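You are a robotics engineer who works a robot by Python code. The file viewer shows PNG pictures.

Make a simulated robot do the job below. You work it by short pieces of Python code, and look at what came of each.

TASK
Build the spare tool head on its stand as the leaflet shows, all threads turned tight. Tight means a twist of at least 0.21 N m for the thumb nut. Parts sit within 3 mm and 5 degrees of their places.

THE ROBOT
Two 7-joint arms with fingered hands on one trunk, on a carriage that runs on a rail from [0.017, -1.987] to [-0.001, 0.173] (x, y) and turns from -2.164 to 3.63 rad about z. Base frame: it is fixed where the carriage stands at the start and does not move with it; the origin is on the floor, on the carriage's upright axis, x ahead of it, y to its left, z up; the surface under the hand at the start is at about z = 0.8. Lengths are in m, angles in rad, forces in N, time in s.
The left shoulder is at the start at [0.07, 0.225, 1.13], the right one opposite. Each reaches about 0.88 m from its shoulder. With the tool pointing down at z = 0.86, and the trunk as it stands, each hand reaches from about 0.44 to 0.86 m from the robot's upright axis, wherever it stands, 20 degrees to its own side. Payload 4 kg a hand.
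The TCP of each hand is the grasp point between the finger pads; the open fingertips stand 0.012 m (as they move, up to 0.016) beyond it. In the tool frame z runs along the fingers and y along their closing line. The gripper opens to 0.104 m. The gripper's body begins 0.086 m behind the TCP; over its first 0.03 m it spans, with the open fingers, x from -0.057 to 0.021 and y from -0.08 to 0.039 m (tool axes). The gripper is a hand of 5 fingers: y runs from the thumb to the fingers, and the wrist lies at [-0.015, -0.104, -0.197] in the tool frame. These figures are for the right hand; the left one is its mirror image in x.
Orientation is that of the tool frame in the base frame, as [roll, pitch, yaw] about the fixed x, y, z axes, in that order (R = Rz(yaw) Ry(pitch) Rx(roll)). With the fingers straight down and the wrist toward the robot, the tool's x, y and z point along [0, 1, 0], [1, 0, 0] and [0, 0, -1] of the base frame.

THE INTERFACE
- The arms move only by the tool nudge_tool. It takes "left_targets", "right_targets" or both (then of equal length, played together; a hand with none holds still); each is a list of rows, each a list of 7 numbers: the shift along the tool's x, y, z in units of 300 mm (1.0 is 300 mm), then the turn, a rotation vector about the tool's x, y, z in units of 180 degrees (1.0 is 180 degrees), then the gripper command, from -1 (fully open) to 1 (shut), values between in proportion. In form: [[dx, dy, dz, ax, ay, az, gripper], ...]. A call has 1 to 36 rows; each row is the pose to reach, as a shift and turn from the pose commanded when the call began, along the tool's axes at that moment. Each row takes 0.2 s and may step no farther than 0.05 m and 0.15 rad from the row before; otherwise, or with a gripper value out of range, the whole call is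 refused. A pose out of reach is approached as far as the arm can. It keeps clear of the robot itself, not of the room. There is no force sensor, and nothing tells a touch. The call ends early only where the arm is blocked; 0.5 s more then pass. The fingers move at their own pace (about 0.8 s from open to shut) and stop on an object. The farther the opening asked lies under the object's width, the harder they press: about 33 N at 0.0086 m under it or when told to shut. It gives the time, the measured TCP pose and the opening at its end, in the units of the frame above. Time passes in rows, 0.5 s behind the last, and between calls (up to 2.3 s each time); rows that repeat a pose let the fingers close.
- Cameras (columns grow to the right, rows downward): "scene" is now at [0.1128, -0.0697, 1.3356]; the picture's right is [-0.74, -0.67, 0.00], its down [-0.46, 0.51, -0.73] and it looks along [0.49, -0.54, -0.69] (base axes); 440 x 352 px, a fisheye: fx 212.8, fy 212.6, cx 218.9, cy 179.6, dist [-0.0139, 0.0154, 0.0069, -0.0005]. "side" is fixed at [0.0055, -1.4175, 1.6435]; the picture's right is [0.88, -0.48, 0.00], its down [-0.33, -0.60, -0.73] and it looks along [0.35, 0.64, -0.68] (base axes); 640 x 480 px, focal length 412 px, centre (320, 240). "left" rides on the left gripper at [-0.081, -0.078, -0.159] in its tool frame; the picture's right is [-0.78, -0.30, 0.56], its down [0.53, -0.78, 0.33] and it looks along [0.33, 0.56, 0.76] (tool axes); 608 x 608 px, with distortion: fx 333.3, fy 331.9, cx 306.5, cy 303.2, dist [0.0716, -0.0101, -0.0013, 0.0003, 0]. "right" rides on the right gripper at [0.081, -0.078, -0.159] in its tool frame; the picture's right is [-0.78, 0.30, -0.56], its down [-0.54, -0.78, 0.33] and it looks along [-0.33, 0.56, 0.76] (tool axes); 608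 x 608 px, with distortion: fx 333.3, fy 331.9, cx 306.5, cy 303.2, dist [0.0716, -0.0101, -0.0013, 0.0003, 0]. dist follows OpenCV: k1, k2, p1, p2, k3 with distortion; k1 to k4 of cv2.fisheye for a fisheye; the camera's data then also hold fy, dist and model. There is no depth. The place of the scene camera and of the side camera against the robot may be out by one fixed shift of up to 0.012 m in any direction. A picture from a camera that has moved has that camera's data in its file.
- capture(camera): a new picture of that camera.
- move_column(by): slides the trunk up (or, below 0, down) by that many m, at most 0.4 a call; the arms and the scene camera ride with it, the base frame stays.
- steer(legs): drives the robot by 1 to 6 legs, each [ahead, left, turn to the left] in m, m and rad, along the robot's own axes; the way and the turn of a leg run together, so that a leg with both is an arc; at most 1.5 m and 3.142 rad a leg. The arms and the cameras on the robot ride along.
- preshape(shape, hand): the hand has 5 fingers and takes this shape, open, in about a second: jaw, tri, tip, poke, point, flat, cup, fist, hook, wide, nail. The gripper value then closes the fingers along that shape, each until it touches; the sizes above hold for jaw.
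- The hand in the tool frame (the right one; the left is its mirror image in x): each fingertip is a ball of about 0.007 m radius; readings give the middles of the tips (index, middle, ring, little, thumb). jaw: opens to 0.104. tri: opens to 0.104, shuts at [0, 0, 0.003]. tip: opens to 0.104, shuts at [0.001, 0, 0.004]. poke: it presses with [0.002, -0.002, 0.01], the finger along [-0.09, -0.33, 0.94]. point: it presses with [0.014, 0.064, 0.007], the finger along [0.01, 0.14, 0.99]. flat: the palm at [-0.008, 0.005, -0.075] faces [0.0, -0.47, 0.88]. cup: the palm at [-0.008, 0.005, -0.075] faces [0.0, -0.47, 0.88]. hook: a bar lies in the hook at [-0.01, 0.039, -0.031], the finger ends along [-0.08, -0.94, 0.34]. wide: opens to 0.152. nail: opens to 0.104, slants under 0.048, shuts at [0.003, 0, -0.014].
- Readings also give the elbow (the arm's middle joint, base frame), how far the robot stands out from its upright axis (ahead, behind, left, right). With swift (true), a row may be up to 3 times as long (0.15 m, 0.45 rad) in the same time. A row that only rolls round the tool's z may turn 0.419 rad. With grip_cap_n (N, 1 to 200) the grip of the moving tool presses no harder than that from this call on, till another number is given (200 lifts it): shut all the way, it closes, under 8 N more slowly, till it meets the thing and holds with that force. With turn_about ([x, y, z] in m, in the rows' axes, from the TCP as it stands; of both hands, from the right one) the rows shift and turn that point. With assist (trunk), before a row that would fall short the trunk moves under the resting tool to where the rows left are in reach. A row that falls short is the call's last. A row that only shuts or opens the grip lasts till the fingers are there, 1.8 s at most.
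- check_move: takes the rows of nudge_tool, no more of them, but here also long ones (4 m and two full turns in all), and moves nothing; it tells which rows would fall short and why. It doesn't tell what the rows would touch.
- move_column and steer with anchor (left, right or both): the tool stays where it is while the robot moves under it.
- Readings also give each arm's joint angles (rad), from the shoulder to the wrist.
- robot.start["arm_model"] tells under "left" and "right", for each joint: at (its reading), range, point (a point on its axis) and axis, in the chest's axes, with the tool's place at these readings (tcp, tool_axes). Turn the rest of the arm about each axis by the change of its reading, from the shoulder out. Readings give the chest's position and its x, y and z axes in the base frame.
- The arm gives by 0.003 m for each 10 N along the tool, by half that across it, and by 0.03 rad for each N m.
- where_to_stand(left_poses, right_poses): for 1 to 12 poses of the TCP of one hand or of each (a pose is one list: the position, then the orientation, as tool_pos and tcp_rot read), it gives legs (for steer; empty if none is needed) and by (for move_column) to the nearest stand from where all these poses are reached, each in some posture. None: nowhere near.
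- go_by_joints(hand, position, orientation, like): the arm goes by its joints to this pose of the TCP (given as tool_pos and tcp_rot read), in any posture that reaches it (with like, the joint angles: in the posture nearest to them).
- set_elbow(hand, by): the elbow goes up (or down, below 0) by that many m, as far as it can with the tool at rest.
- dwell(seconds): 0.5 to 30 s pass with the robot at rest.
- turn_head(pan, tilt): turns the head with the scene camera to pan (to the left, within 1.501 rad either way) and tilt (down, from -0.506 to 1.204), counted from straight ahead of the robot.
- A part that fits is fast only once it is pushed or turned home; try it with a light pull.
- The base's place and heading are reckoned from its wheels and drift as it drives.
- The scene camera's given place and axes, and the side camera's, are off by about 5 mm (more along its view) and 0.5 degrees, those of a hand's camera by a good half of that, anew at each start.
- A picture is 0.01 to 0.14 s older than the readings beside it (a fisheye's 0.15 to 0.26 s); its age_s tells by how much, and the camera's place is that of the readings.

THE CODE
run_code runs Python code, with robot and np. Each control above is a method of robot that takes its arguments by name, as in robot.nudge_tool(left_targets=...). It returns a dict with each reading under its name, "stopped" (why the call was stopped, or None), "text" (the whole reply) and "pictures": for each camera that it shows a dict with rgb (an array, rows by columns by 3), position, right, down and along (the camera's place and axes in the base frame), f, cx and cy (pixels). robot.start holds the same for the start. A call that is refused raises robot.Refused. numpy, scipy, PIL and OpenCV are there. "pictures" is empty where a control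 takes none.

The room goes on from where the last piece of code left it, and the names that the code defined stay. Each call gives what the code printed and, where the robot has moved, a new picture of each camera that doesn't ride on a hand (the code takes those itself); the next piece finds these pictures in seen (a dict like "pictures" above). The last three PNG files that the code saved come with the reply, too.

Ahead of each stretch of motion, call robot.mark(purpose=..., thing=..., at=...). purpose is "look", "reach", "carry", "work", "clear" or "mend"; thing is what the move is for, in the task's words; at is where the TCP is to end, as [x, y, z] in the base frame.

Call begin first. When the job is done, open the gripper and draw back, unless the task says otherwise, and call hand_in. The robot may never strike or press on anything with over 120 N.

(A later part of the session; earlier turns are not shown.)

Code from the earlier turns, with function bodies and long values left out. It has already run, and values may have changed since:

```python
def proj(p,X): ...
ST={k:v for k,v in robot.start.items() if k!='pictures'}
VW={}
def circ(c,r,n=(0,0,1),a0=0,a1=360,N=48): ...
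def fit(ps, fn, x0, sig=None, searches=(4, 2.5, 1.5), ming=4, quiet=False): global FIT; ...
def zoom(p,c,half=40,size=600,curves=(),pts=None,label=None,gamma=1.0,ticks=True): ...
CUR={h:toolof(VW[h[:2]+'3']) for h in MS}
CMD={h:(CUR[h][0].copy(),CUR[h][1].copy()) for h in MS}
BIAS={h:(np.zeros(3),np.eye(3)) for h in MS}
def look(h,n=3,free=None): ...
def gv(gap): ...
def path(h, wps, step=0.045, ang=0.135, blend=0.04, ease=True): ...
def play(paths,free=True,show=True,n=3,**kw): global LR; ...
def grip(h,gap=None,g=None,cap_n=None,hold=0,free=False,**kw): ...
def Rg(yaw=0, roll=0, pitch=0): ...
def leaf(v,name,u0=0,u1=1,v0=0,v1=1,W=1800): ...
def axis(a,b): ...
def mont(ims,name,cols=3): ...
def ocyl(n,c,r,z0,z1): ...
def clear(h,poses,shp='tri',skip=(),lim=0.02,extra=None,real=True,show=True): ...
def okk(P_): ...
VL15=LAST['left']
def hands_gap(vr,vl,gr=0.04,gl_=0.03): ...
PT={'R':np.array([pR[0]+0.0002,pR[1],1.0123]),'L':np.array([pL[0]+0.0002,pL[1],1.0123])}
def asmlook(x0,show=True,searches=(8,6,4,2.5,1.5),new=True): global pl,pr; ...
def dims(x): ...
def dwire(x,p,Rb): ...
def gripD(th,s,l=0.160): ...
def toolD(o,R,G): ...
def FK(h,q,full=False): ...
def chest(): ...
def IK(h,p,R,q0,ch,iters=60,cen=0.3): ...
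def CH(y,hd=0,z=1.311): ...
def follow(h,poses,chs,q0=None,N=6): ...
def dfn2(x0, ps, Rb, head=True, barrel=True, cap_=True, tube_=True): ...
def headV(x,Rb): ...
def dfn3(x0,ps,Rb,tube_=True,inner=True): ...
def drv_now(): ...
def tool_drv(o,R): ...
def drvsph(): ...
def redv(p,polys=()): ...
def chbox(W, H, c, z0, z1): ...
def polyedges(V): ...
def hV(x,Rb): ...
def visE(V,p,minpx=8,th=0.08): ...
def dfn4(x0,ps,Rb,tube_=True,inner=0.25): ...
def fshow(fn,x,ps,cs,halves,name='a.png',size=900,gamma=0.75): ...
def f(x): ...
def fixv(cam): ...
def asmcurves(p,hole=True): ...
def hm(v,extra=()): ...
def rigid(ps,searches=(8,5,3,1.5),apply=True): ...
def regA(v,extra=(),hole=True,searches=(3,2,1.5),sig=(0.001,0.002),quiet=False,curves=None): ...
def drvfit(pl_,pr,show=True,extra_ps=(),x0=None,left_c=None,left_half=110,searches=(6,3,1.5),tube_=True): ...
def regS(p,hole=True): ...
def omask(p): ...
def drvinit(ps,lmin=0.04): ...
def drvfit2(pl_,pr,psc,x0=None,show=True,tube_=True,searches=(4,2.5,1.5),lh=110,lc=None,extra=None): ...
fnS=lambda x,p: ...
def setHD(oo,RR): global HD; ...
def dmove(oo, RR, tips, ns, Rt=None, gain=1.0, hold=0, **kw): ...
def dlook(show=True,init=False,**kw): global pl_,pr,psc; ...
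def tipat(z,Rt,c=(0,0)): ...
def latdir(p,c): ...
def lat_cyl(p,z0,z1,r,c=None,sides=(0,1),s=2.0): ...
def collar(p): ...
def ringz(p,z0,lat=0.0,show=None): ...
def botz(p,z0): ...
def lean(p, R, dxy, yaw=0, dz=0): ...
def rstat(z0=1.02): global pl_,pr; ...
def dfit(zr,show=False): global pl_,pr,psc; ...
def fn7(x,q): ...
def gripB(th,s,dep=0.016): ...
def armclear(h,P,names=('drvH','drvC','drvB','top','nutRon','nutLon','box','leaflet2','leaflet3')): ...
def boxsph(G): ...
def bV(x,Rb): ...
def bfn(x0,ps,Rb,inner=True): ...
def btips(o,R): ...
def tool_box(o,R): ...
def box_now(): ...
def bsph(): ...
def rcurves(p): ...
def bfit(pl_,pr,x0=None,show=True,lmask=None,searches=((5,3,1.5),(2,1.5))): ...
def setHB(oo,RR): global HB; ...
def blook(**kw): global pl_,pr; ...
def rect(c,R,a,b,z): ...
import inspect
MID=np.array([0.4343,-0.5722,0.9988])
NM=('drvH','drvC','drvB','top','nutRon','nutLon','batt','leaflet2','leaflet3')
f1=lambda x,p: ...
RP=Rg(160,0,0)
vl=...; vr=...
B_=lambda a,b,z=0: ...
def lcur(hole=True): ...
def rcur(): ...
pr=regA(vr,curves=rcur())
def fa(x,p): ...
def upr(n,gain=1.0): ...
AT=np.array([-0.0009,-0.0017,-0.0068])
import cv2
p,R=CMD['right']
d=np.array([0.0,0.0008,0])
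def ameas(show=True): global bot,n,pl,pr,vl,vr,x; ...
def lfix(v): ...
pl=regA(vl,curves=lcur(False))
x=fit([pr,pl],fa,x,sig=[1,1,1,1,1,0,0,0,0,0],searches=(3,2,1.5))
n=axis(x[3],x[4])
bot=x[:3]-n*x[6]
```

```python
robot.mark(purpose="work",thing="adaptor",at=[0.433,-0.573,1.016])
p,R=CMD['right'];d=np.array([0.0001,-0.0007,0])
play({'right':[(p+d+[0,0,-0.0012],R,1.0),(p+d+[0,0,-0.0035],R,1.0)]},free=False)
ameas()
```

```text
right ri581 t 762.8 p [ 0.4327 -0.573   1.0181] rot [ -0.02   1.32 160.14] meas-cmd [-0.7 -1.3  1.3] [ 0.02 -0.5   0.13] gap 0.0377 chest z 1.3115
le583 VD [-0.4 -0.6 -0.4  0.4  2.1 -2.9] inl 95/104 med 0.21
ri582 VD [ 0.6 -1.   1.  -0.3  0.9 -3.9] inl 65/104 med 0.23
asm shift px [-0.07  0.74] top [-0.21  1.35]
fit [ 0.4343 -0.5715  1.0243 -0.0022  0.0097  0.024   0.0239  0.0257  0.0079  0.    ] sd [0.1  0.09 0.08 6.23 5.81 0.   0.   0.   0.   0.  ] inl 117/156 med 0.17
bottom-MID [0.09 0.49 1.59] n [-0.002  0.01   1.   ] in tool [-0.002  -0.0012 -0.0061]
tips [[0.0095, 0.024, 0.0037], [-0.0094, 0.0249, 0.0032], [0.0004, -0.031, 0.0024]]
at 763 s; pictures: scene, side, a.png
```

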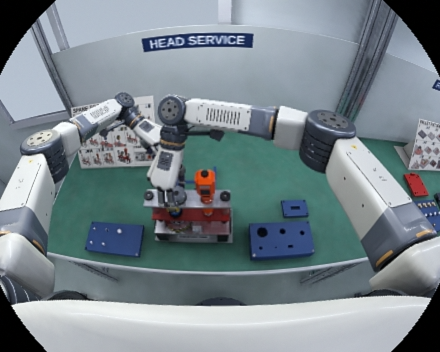

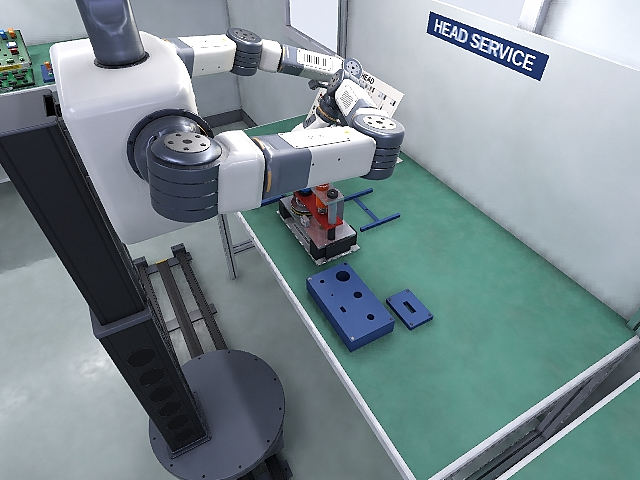

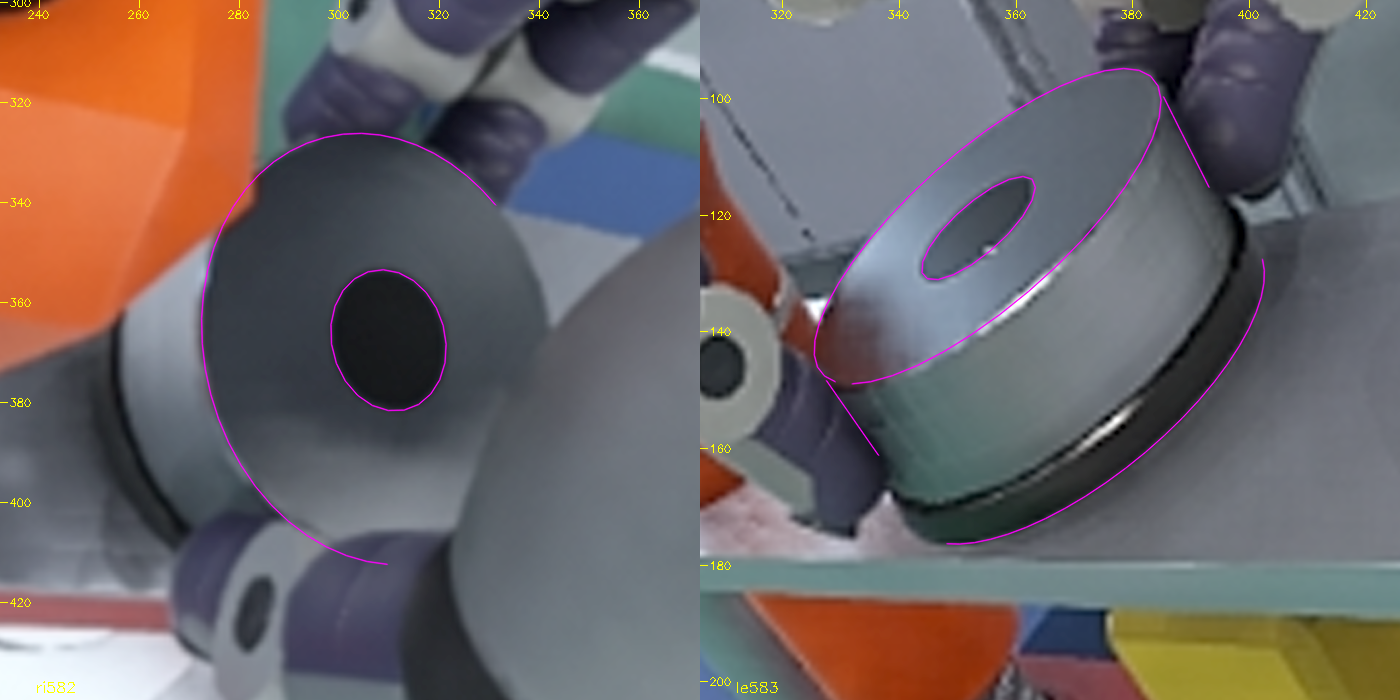

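```python
p,R=CMD['right']
play({'right':[(p+[0,0,-z],R,1.0) for z in (0.0015,0.0045,0.0075)]},free=False,grip_cap_n=33)
ameas()
```

```text
right ri584 t 763.9 p [ 0.4329 -0.5745  1.0156] rot [ -0.27   1.11 160.17] meas-cmd [-0.5 -2.8  6.3] [ 0.33 -0.39  0.16] gap 0.034 chest z 1.3124
le586 VD [-0.5 -1.3 -1.  -0.   3.5 -3.8] inl 90/104 med 0.25
ri585 VD [ 1.8  0.4 -0.1  4.2  1.  -0.1] inl 45/104 med 0.38
asm shift px [-0.06  1.54] top [-0.46  3.13]
fit [ 0.4347 -0.572   1.0234  0.0196  0.005   0.024   0.0239  0.0257  0.0079  0.    ] sd [0.11 0.1  0.09 6.94 6.58 0.   0.   0.   0.   0.  ] inl 107/156 med 0.30
bottom-MID [-0.07  0.11  0.69] n [0.02  0.005 1.   ] in tool [-0.003  -0.001  -0.0077]
tips [[0.0083, 0.0243, 0.0044], [-0.0078, 0.0258, 0.0029], [-0.0006, -0.0292, 0.003]]
at 764 s; pictures: scene, side, a.png
```

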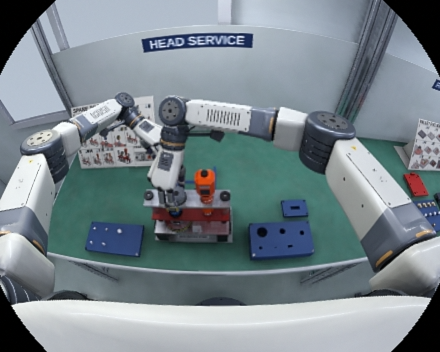

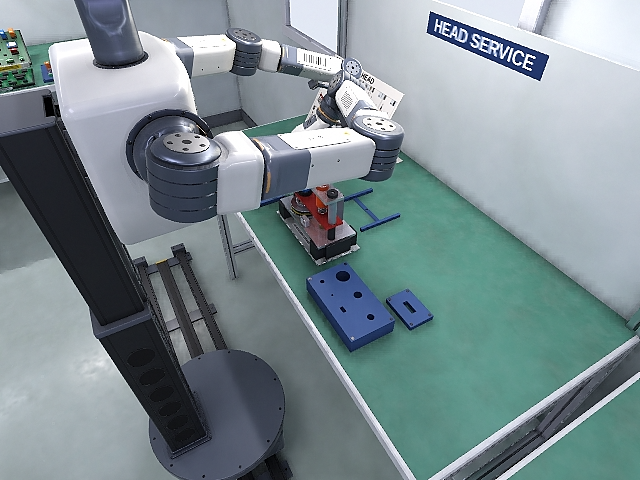

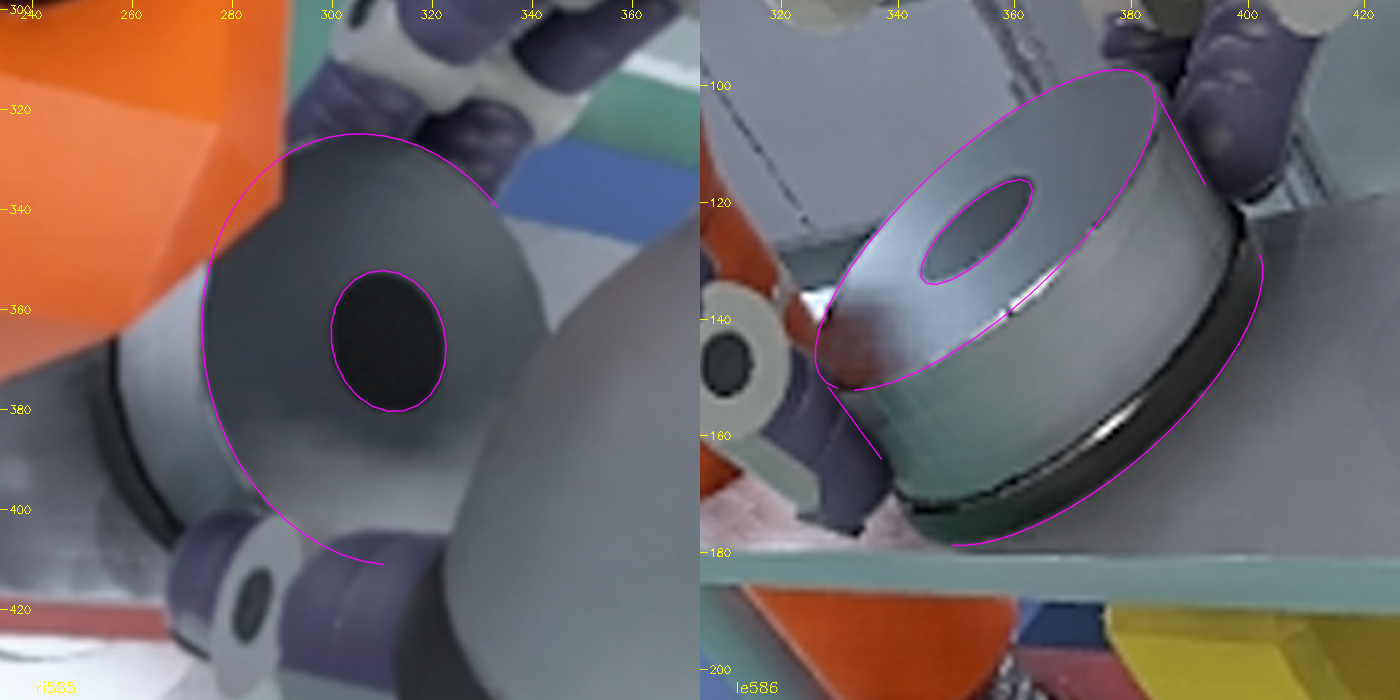

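```python
PAT={'nutL':(430,500,95,160),'topend':(480,540,85,150),'cube':(372,440,183,215),'redend':(505,565,200,270),'ring':(400,510,255,310),'basecorner':(470,530,335,385),'foot':(500,560,370,415),'rail1':(310,360,335,385),'rail2':(400,450,395,450),'rack':(268,318,195,240),'batt':(300,350,220,275),'window':(60,160,60,160),'drvH':(212,250,55,110)}
def flow(v0,v1,P=PAT):
    a=cv2.cvtColor(VW[v0]['rgb'],cv2.COLOR_RGB2GRAY).astype(np.float32);b=cv2.cvtColor(VW[v1]['rgb'],cv2.COLOR_RGB2GRAY).astype(np.float32);o={}
    for k,(x0_,x1_,y0_,y1_) in P.items():
        w=np.eye(2,3,dtype=np.float32);w[0,2]=x0_;w[1,2]=y0_
        try:
            cc,w=cv2.findTransformECC(a[y0_:y1_,x0_:x1_],b,w,cv2.MOTION_TRANSLATION,(3,100,1e-5),None,3);o[k]=(round(float(w[0,2]-x0_),1),round(float(w[1,2]-y0_),1))
        except Exception as e:o[k]=None
    print(v1,o)
for v_ in ('le577','le580','le583',vl): flow('le574',v_)
```

```text
le577 {'nutL': (-0.1, 0.6), 'topend': (-0.1, 0.5), 'cube': (-0.1, 0.3), 'redend': (-0.1, 0.3), 'ring': (-0.2, 0.3), 'basecorner': (-0.0, 0.2), 'foot': (0.1, 0.3), 'rail1': (-0.0, 0.2), 'rail2': (0.0, 0.2), 'rack': (-0.0, 0.2), 'batt': (-0.0, 0.3), 'window': (-0.1, 0.1), 'drvH': (0.2, 0.1)}
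le580 {'nutL': (-0.3, 1.3), 'topend': (-0.3, 1.3), 'cube': (-0.1, 0.7), 'redend': (-0.2, 0.5), 'ring': (-0.2, 0.6), 'basecorner': (-0.1, 0.5), 'foot': (-0.1, 0.5), 'rail1': (-0.1, 0.4), 'rail2': (-0.1, 0.5), 'rack': (-0.1, 0.3), 'batt': (-0.1, 0.5), 'window': (-0.2, -0.0), 'drvH': (0.6, -0.2)}
le583 {'nutL': (-0.3, 2.1), 'topend': (-0.2, 2.3), 'cube': (-0.0, 1.4), 'redend': (-0.2, 1.0), 'ring': (-0.3, 1.0), 'basecorner': (0.0, 0.9), 'foot': (-0.1, 0.8), 'rail1': (0.1, 0.5), 'rail2': (-0.0, 0.7), 'rack': (-0.0, 0.4), 'batt': (-0.1, 0.8), 'window': (-0.2, -0.0), 'drvH': (0.6, 0.3)}
le586 {'nutL': (-0.5, 3.7), 'topend': (-0.4, 3.9), 'cube': (-0.1, 2.6), 'redend': (-0.2, 2.1), 'ring': (-0.2, 2.0), 'basecorner': (-0.0, 2.1), 'foot': (0.0, 1.9), 'rail1': (0.0, 1.3), 'rail2': (0.1, 1.8), 'rack': (-0.1, 0.8), 'batt': (-0.2, 1.7), 'window': (-0.5, -0.2), 'drvH': (0.2, 1.5)}
at 764 s; pictures: none, as the robot has not moved
```

```python
p,R=CMD['right']
play({'right':[(p+[0.0,0.0005,-z],R,1.0) for z in (0.0025,0.0055)]},free=False)
ameas();flow('le574',vl)
```

```text
right ri587 t 764.5 p [ 0.4326 -0.5739  1.016 ] rot [ -0.39   1.09 160.16] meas-cmd [-0.8 -2.7 12.1] [ 0.45 -0.41  0.15] gap 0.0347 chest z 1.3118
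le589 VD [-0.2 -1.3 -1.3 -0.3  2.1 -3.6] inl 97/104 med 0.20
ri588 VD [2.2 0.4 0.1 4.1 1.6 0.3] inl 70/104 med 0.31
asm shift px [0.34 2.6 ] top [0.76 4.76]
fit [ 0.4348 -0.5708  1.0238  0.0009 -0.0025  0.024   0.0239  0.0257  0.0079  0.    ] sd [0.09 0.09 0.08 6.88 5.86 0.   0.   0.   0.   0.  ] inl 111/156 med 0.15
bottom-MID [0.5  1.48 1.09] n [ 0.001 -0.003  1.   ] in tool [-0.0038 -0.0012 -0.0078]
tips [[0.0086, 0.0228, 0.0027], [-0.0071, 0.0253, 0.0032], [0.0003, -0.0311, 0.0036]]
le589 {'nutL': (0.4, 5.0), 'topend': (0.6, 5.3), 'cube': (0.4, 3.7), 'redend': (0.5, 3.1), 'ring': (0.4, 2.9), 'basecorner': (0.7, 3.2), 'foot': (0.7, 3.0), 'rail1': (0.3, 1.8), 'rail2': (0.5, 2.8), 'rack': (0.1, 1.2), 'batt': (0.1, 2.4), 'window': (-0.8, -0.3), 'drvH': (0.4, 2.7)}
at 765 s; pictures: scene, side, a.png
```

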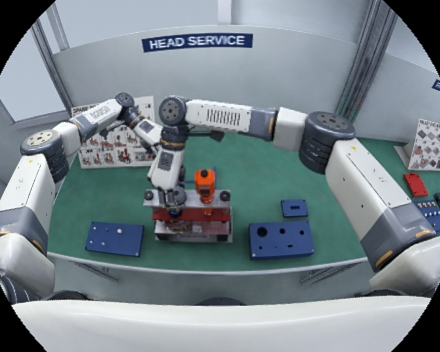

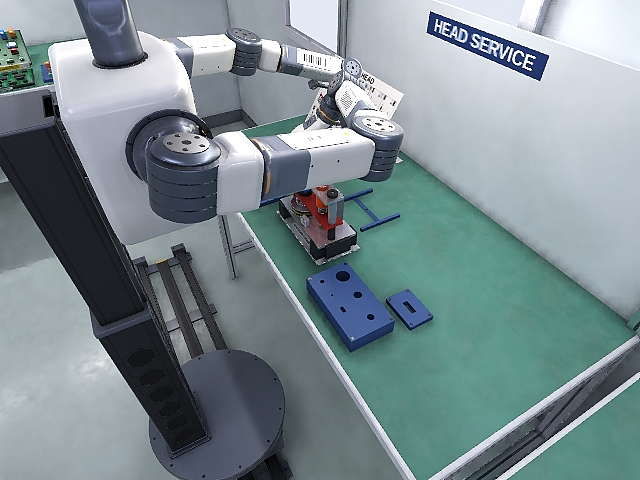

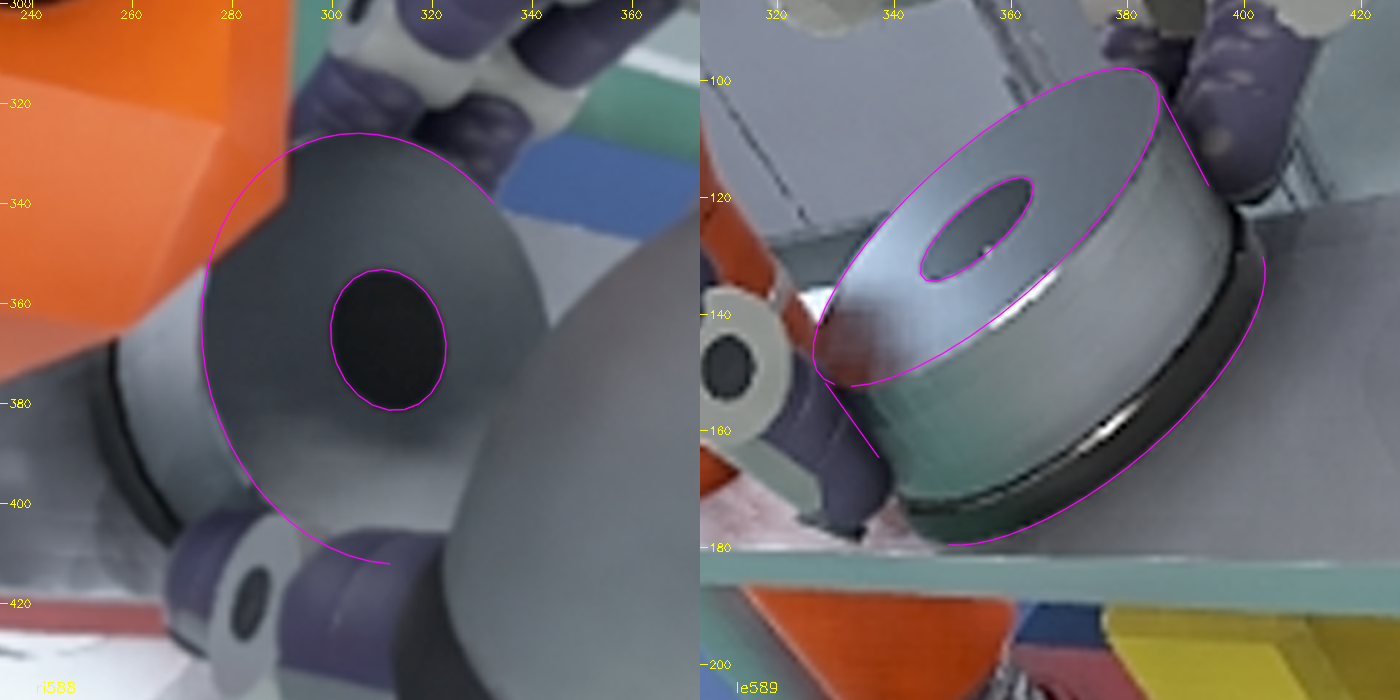

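```python
def aheight(v_,show=False):
    p_=regA(v_,curves=lcur(False),searches=(6,4,2.5,1.5),sig=(0.003,0.003),quiet=True)
    xx=fit([p_],fa,np.r_[MID[:2],MID[2]+0.0245,0,0,0.024,0.0239,0.0257,0.0079,0],sig=[0.0004,0.0004,1,0.01,0.01,0,0,0,0,0],searches=(4,3,2,1.5),quiet=True)
    print(v_,((xx[:3]-MID)*1000).round(2),xx[3:5].round(3),FIT['inl'],FIT['tot'],round(FIT['med'],2));return p_,xx
ims=[]
for v_ in ('le580','le583','le586','le589'):
    p_,xx=aheight(v_);ims.append(zoom(p_,MID+[0.005,0.012,0.003],half=34,size=600,gamma=0.6,curves=[circ(MID,0.0257,a0=-30,a1=150)]))
mont(ims,'a.png',cols=2)
```

```text
le580 [-0.13  0.4  26.93] [0.007 0.018] 80 96 0.27
le583 [-0.03  0.09 25.24] [0.005 0.008] 73 96 0.17
le586 [-0.04  0.16 24.55] [0.005 0.007] 76 96 0.21
le589 [-0.23  0.18 24.35] [0.005 0.003] 74 96 0.18
at 765 s; pictures: a.png
```

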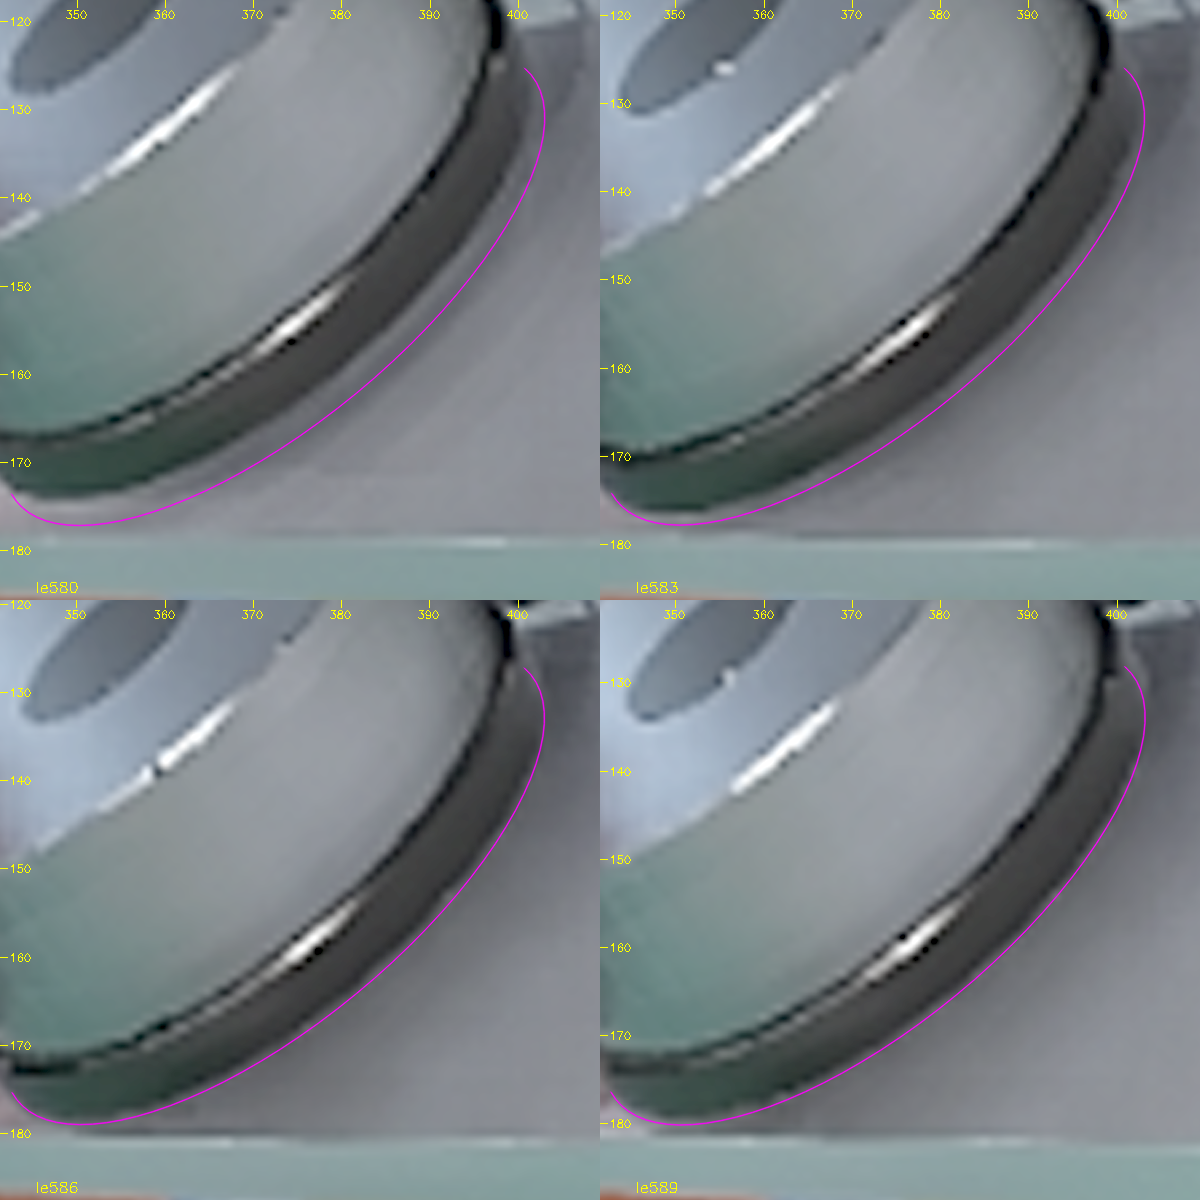

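```python
p,R=CMD['right']
play({'right':[(p+[0.0002,-0.0009*f_,z],R,1.0) for z,f_ in ((0.005,0.4),(0.011,0.8),(0.0148,1))]},free=False)
vl=look('left');p_,xx=aheight(vl);flow('le574',vl)
mont([zoom(p_,MID+[0.005,0.012,0.003],half=34,size=600,gamma=0.6,curves=[circ(MID,0.0257,a0=-30,a1=150)]),zoom(p_,MID+[0,0,-0.06],half=170,size=600)],'a.png',cols=2)
```

```text
right ri590 t 765.5 p [ 0.4332 -0.5736  1.0159] rot [  0.06   1.12 160.19] meas-cmd [-0.4 -1.6 -2.8] [ 0.02 -0.28  0.17] gap 0.034 chest z 1.3106
le591 [ 0.02  0.11 24.49] [0.005 0.004] 78 96 0.17
le591 {'nutL': (0.3, 1.4), 'topend': (0.3, 1.6), 'cube': (0.3, 1.0), 'redend': (0.1, 0.8), 'ring': (0.1, 0.7), 'basecorner': (0.2, 0.5), 'foot': (0.2, 0.5), 'rail1': (0.2, 0.3), 'rail2': (0.2, 0.4), 'rack': (0.1, 0.3), 'batt': (0.2, 0.6), 'window': (-0.1, -0.1), 'drvH': (1.0, 0.1)}
at 766 s; pictures: scene, side, a.png
```

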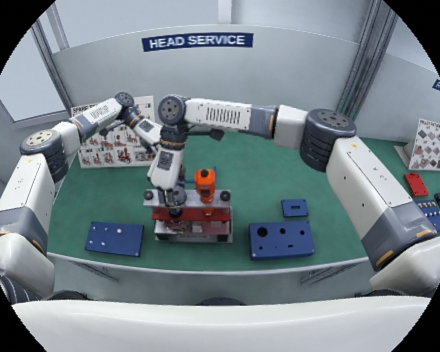

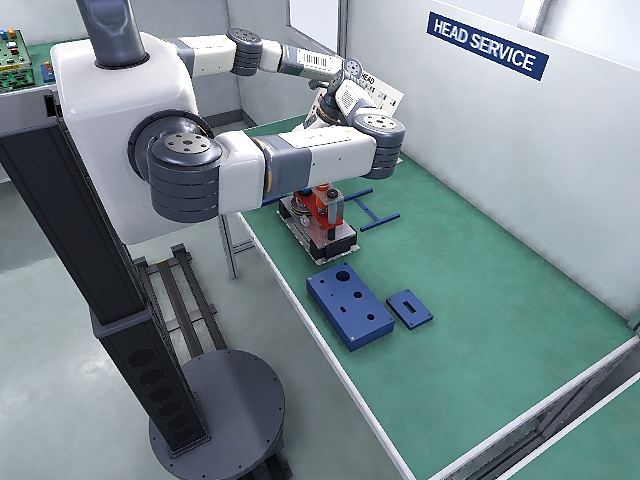

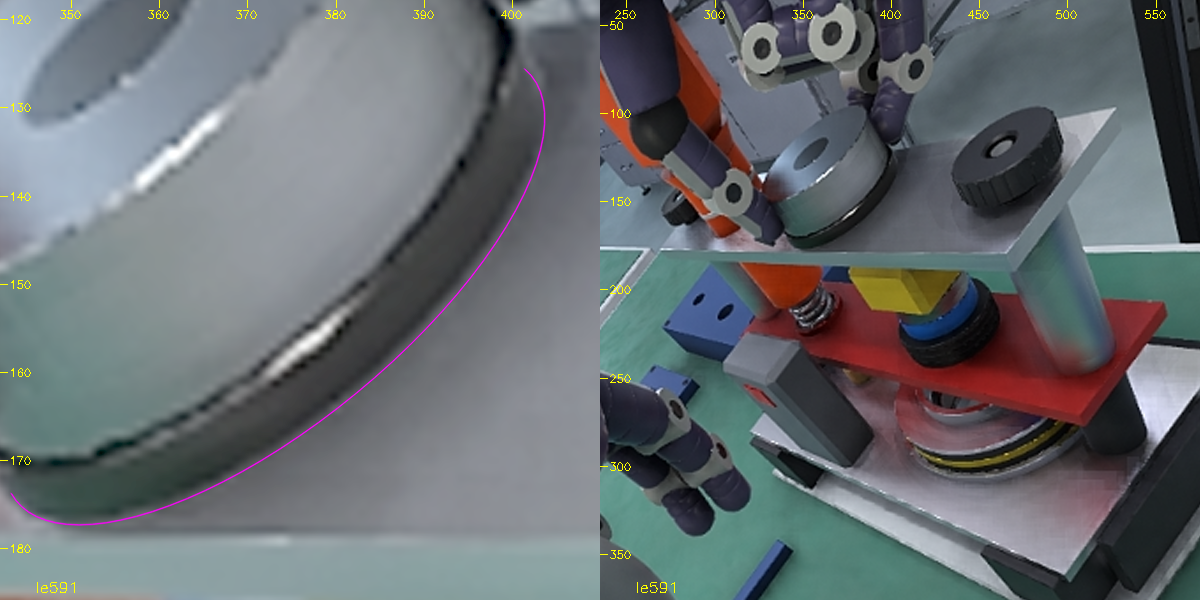

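```python
p,R=CMD['right']
play({'right':[(p+[0,0,0.0015],R,1.0)]},free=False)
vl=look('left');p_,xx=aheight(vl);flow('le574',vl)
mont([zoom(p_,MID+[0.005,0.012,0.003],half=34,size=600,gamma=0.6,curves=[circ(MID,0.0257,a0=-30,a1=150)]),zoom(p_,MID+[0,0,-0.06],half=170,size=600)],'a.png',cols=2)
```

```text
right ri592 t 765.9 p [ 0.4331 -0.5739  1.016 ] rot [  0.09   1.1  160.29] meas-cmd [-0.5 -1.8 -4.2] [-0.01 -0.25  0.28] gap 0.034 chest z 1.3108
le593 [ 0.06  0.07 24.43] [0.004 0.004] 77 96 0.18
le593 {'nutL': (0.1, 1.6), 'topend': (0.1, 1.8), 'cube': (0.2, 1.1), 'redend': (0.0, 0.8), 'ring': (0.0, 0.7), 'basecorner': (0.2, 0.6), 'foot': (0.1, 0.6), 'rail1': (0.2, 0.4), 'rail2': (0.2, 0.5), 'rack': (0.2, 0.3), 'batt': (0.2, 0.6), 'window': (-0.1, -0.1), 'drvH': (1.0, 0.1)}
at 766 s; pictures: scene, side, a.png
```

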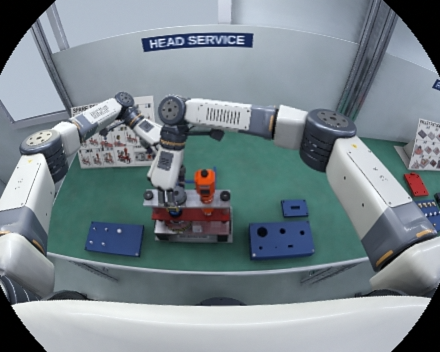

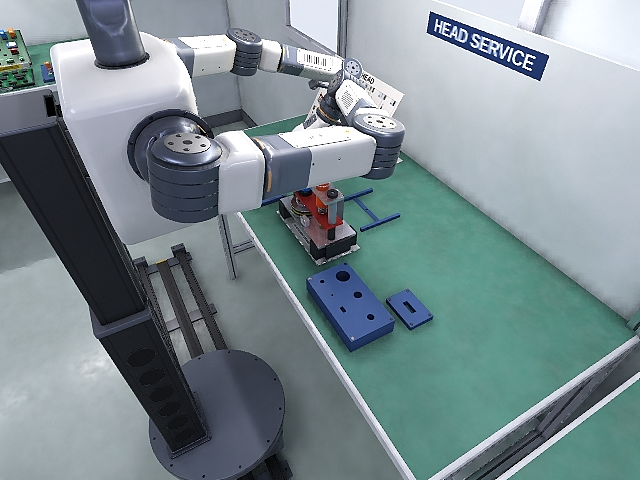

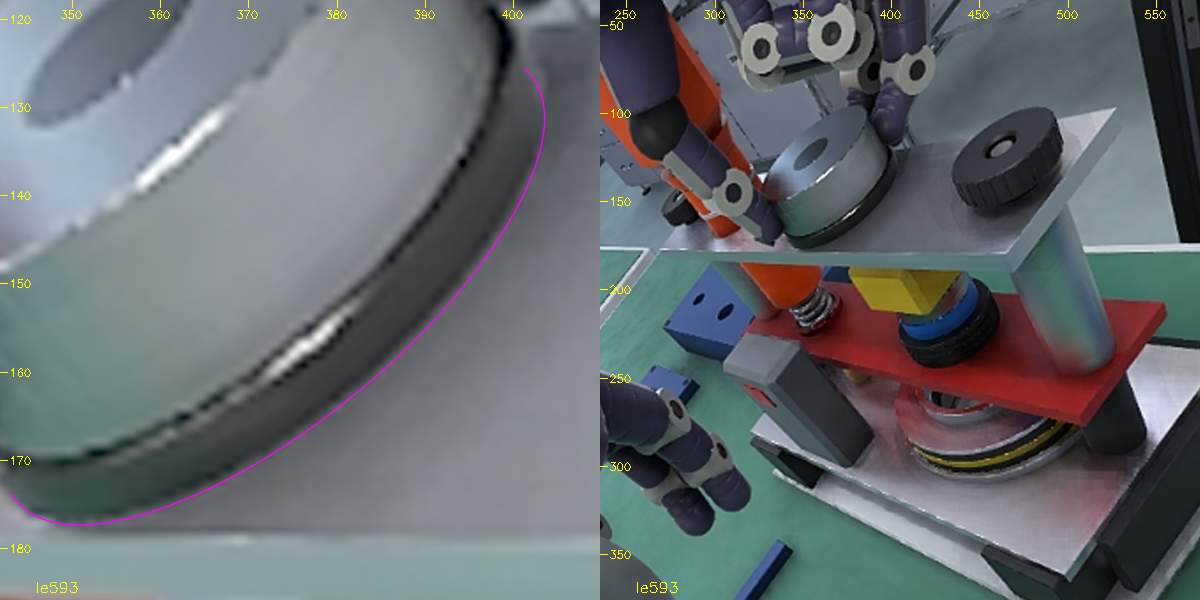

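```python
ocyl('adapt',MID[:2],0.0257,MID[2],MID[2]+0.0244)
pn=CUR['right'][0]+[0,0,0.0026];Rn=CUR['right'][1]
clear('right',[(pn,Rn,gv(0.068))],lim=0.03)
robot.mark(purpose="clear",thing="adaptor",at=[0.60,-0.80,1.08])
grip('right',gap=0.068,cap_n=12)
vl=look('left');vr=look('right');p_,xx=aheight(vl);flow('le574',vl)
mont([zoom(VW[vr],MID+[0,0,0.02],half=150,size=600),zoom(p_,MID+[0,0,-0.06],half=170,size=600)],'a.png',cols=2)
```

```text
right clear: {'adapt': (np.float64(8.4), 'thumb', 0), 'top': (np.float64(10.6), 'middle', 0), 'drvH': (np.float64(22.8), 'thumb', 0), 'cube': (np.float64(27.5), 'middle', 0)}
right ri594 t 767.4 p [ 0.4333 -0.5728  1.0199] rot [ -0.04   1.21 160.13] meas-cmd [-0.3 -0.8 -0.2] [ 0.08 -0.4   0.11] gap 0.0689 chest z 1.3109
 tips [[0.0082, 0.0403, 0.003], [-0.0093, 0.0412, 0.0043], [-0.0247, -0.0066, -0.0555], [-0.0364, -0.0074, -0.0625], [0.0001, -0.0424, 0.0026]]
le595 [ 0.12  0.07 24.41] [0.007 0.003] 80 96 0.13
le595 {'nutL': (-0.3, 0.7), 'topend': (-0.2, 1.1), 'cube': (-0.1, 0.6), 'redend': (-0.2, 0.4), 'ring': (-0.3, 0.4), 'basecorner': (-0.0, 0.4), 'foot': (-0.1, 0.4), 'rail1': (-0.1, 0.2), 'rail2': (-0.1, 0.3), 'rack': (-0.1, 0.2), 'batt': (-0.1, 0.4), 'window': (-0.1, 0.1), 'drvH': (0.6, -0.4)}
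at 767 s; pictures: scene, side, a.png
```

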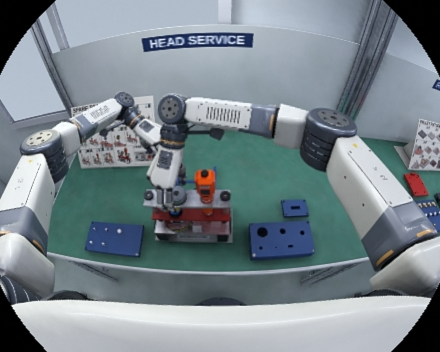

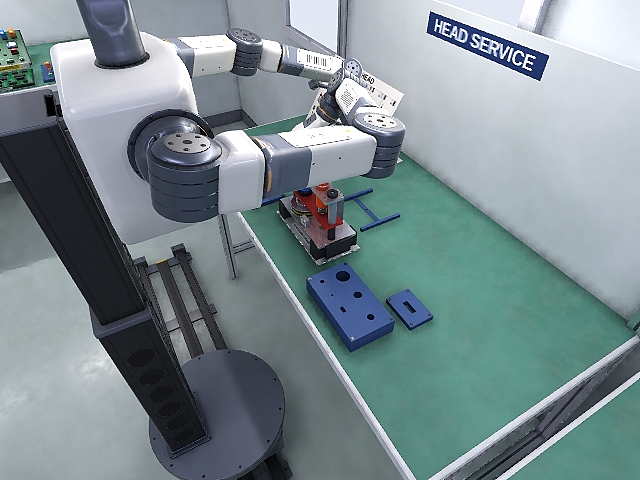

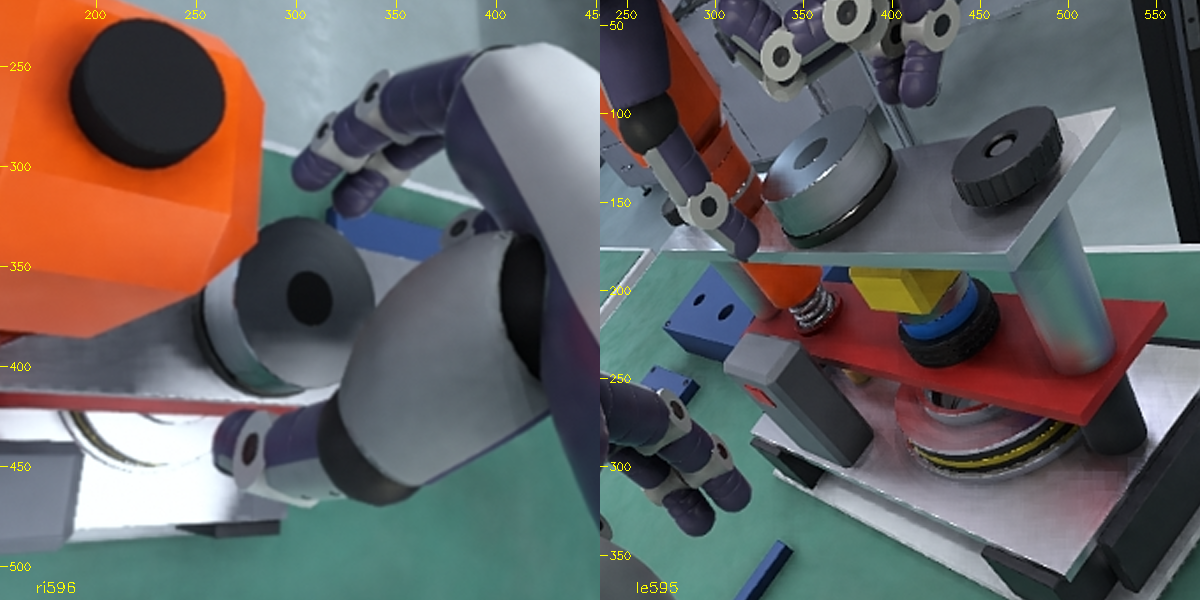

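```python
pn=CUR['right'][0];g68=gv(0.068)
wr=[(pn+[0.0,0.002,0.04],RP,g68,0.02),(np.array([0.555,-0.585,1.07]),RP,g68,0.04),(np.array([0.585,-0.72,1.065]),Rg(152,0,0),gv(0.085)),(np.array([0.59,-0.86,1.05]),Rg(135,10,0),-1.0)]
vR=path('right',wr,blend=0.04)
pL=CUR['left'][0];RL=CUR['left'][1]
vL=path('left',[(np.array([0.595,-0.40,1.04]),RL,-1.0,0.012)])
print(len(vR),len(vL))
N_=max(len(vR),len(vL));vR+= [vR[-1]]*(N_-len(vR));vL+=[vL[-1]]*(N_-len(vL))
print(okk({'right':vR,'left':vL}))
clear('right',vR,real=False,lim=0.04);clear('left',vL,real=False,lim=0.12)
hands_gap([(p+BIAS['right'][0],R,g) for p,R,g in vR],[(p+BIAS['left'][0],R,g) for p,R,g in vL])
for h,v_ in (('right',vR),('left',vL)):
    q=np.array(ST[h+'_joint angles']);o=[]
    for p,R,g in v_:
        q,e,m,P=IK(h,p+BIAS[h][0],R,q,chest());o.append((armclear(h,P,NM),round(m,2),round(e,3)))
    print(h,o)
```

```text
12 11
every row is in reach
True
right clear: {'adapt': (np.float64(7.9), 'thumb', 0), 'top': (np.float64(20.0), 'middle', 0), 'drvH': (np.float64(23.4), 'thumb', 0), 'cube': (np.float64(36.9), 'middle', 0)}
left clear: {'top': (np.float64(91.6), 'index', 0), 'leaflet3': (np.float64(96.1), 'wrist', 0), 'cube': (np.float64(103.6), 'index', 0), 'adapt': (np.float64(103.7), 'index', 0), 'nutLon': (np.float64(104.4), 'index', 3), 'batt': (np.float64(109.1), 'index', 0), 'silL': (np.float64(110.9), 'index', 2), 'postL': (np.float64(114.7), 'index', 3)}
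hands gap 73 mm at row 4
right [(('drvH', 0.049), 0.36, 0.0), (('drvH', 0.066), 0.36, 0.0), (('drvH', 0.088), 0.33, 0.0), (('drvH', 0.114), 0.26, 0.0), (('drvH', 0.132), 0.15, 0.0), (('drvH', 0.143), 0.17, 0.0), (('drvH', 0.167), 0.21, 0.0), (('drvH', 0.179), 0.23, 0.0), (('drvH', 0.196), 0.23, 0.0), (('drvH', 0.217), 0.22, 0.0), (('drvH', 0.244), 0.21, 0.0), (('drvH', 0.259), 0.2, 0.0)]
left [(('leaflet3', 0.093), 0.32, 0.0), (('leaflet3', 0.095), 0.3, 0.0), (('leaflet3', 0.097), 0.28, 0.0), (('leaflet3', 0.099), 0.25, 0.0), (('leaflet3', 0.101), 0.23, 0.0), (('leaflet3', 0.103), 0.21, 0.0), (('leaflet3', 0.106), 0.19, 0.0), (('leaflet3', 0.108), 0.16, 0.0), (('leaflet3', 0.111), 0.14, 0.0), (('leaflet3', 0.113), 0.11, 0.0), (('leaflet3', 0.115), 0.1, 0.0), (('leaflet3', 0.115), 0.1, 0.0)]
at 767 s; pictures: scene, side
```

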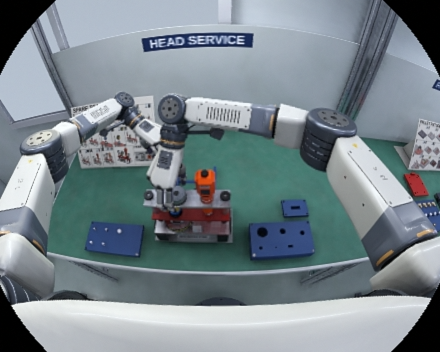

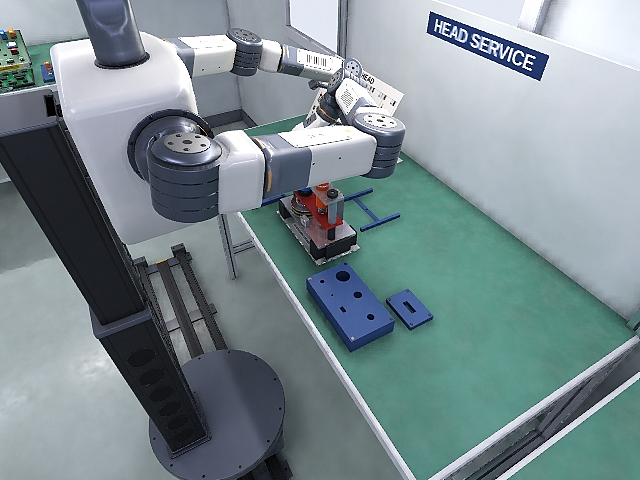

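```python
wr=[(pn+[0.0,0.002,0.04],RP,g68,0.02),(np.array([0.55,-0.585,1.065]),Rg(156,0,0),g68,0.04),(np.array([0.58,-0.72,1.055]),Rg(145,0,0),gv(0.085)),(np.array([0.58,-0.86,1.035]),Rg(128,5,0),-1.0)]
vR=path('right',wr,blend=0.04)
vL=path('left',[(np.array([0.575,-0.39,1.01]),Rg(-110,0,12),-1.0,0.012)])
N_=max(len(vR),len(vL));vR+= [vR[-1]]*(N_-len(vR));vL+=[vL[-1]]*(N_-len(vL))
b1=clear('right',vR,real=False,lim=0.04);b2=clear('left',vL,real=False,lim=0.09)
hands_gap([(p+BIAS['right'][0],R,g) for p,R,g in vR],[(p+BIAS['left'][0],R,g) for p,R,g in vL])
if okk({'right':vR,'left':vL}) and b1['drvH'][0]>0.018 and min([v[0] for v in b2.values()]+[1])>0.05:
    robot.mark(purpose="clear",thing="tool head",at=[0.58,-0.86,1.035])
    play({'right':vR,'left':vL})
    vl=look('left');vr=look('right');c_=np.array([0.44,-0.596,0.96])
    mont([zoom(VW[vr],c_,half=170,size=800),zoom(VW[vl],c_,half=150,size=800)],'a.png',cols=2)
```

```text
right clear: {'adapt': (np.float64(7.8), 'thumb', 0), 'top': (np.float64(19.8), 'middle', 0), 'drvH': (np.float64(23.4), 'thumb', 0), 'cube': (np.float64(36.8), 'middle', 0)}
left clear: {'top': (np.float64(84.1), 'index', 7)}
hands gap 75 mm at row 4
every row is in reach
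right ri597 t 770.3 p [ 0.5826 -0.8589  1.0346] rot [  5.     0.35 128.02] meas-cmd [ 1.4 -0.7 -1.9] [ 0.07 -0.35 -0.01] gap 0.0979 chest z 1.3109
left le598 t 770.3 p [ 0.5758 -0.3913  1.0097] rot [  -0.08  -12.13 -110.3 ] meas-cmd [ 3.4  2.3 -0.3] [ 0.09  0.18 -0.39] gap 0.0972 chest z 1.3109
at 776 s; pictures: scene, side, a.png
```

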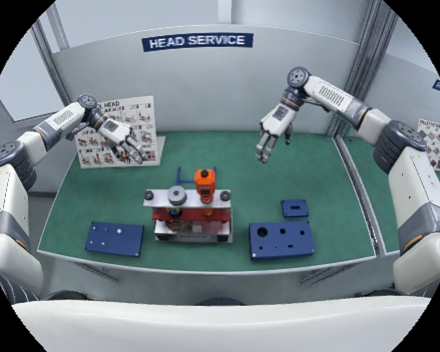

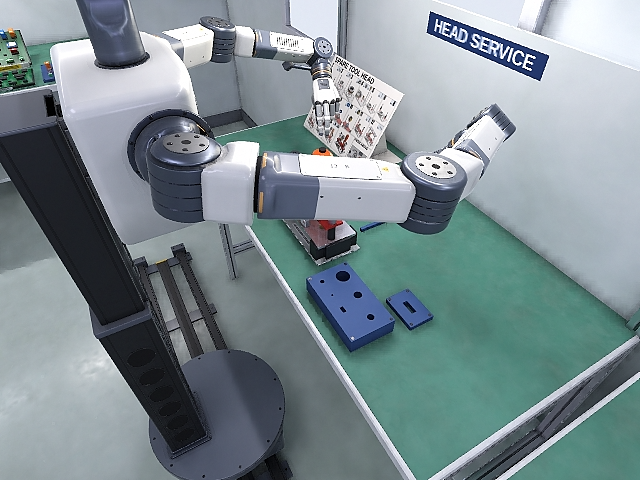

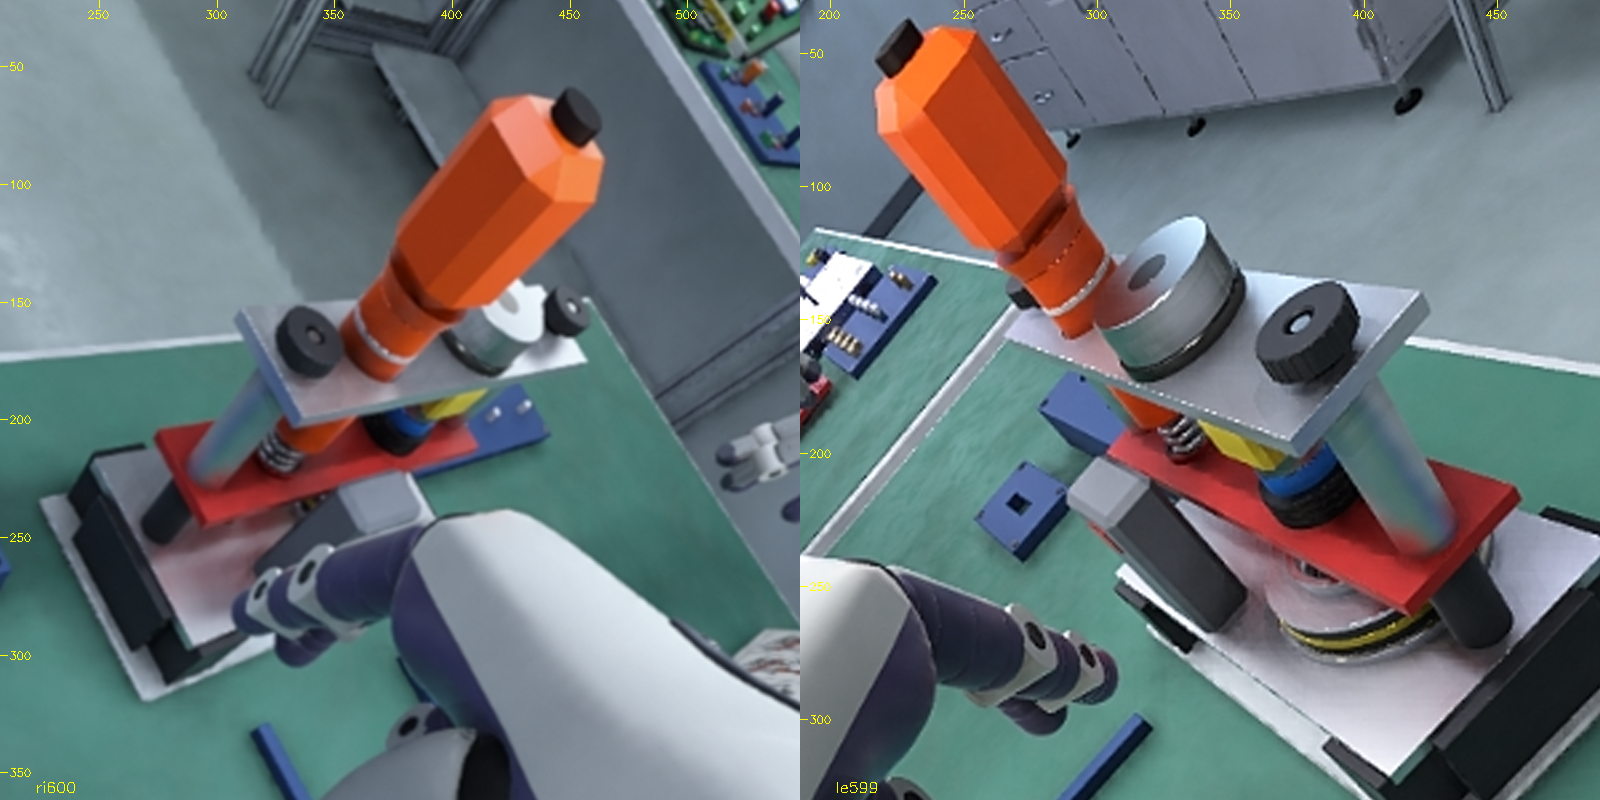

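```python
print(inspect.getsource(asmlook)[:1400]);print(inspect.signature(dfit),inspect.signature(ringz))
try:
    r_=asmlook(np.zeros(6));print(r_)
except Exception as e: print('err',e)
```

```text
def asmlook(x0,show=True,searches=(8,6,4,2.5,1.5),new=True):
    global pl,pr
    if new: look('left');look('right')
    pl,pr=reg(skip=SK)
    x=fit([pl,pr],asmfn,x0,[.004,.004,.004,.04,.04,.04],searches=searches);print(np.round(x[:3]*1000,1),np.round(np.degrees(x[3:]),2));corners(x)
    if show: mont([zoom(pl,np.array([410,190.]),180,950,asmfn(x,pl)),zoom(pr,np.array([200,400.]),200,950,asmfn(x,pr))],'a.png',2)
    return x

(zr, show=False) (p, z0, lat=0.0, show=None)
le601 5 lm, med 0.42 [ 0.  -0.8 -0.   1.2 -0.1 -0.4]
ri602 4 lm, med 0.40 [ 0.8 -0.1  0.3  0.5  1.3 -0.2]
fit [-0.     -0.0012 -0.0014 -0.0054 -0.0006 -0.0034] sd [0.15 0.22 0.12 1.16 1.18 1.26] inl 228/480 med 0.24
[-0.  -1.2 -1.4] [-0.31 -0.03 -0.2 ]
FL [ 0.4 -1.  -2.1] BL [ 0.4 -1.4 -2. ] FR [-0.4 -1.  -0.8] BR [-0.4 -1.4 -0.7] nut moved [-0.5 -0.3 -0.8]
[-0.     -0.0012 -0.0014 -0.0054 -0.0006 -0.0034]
at 780 s; pictures: a.png
```

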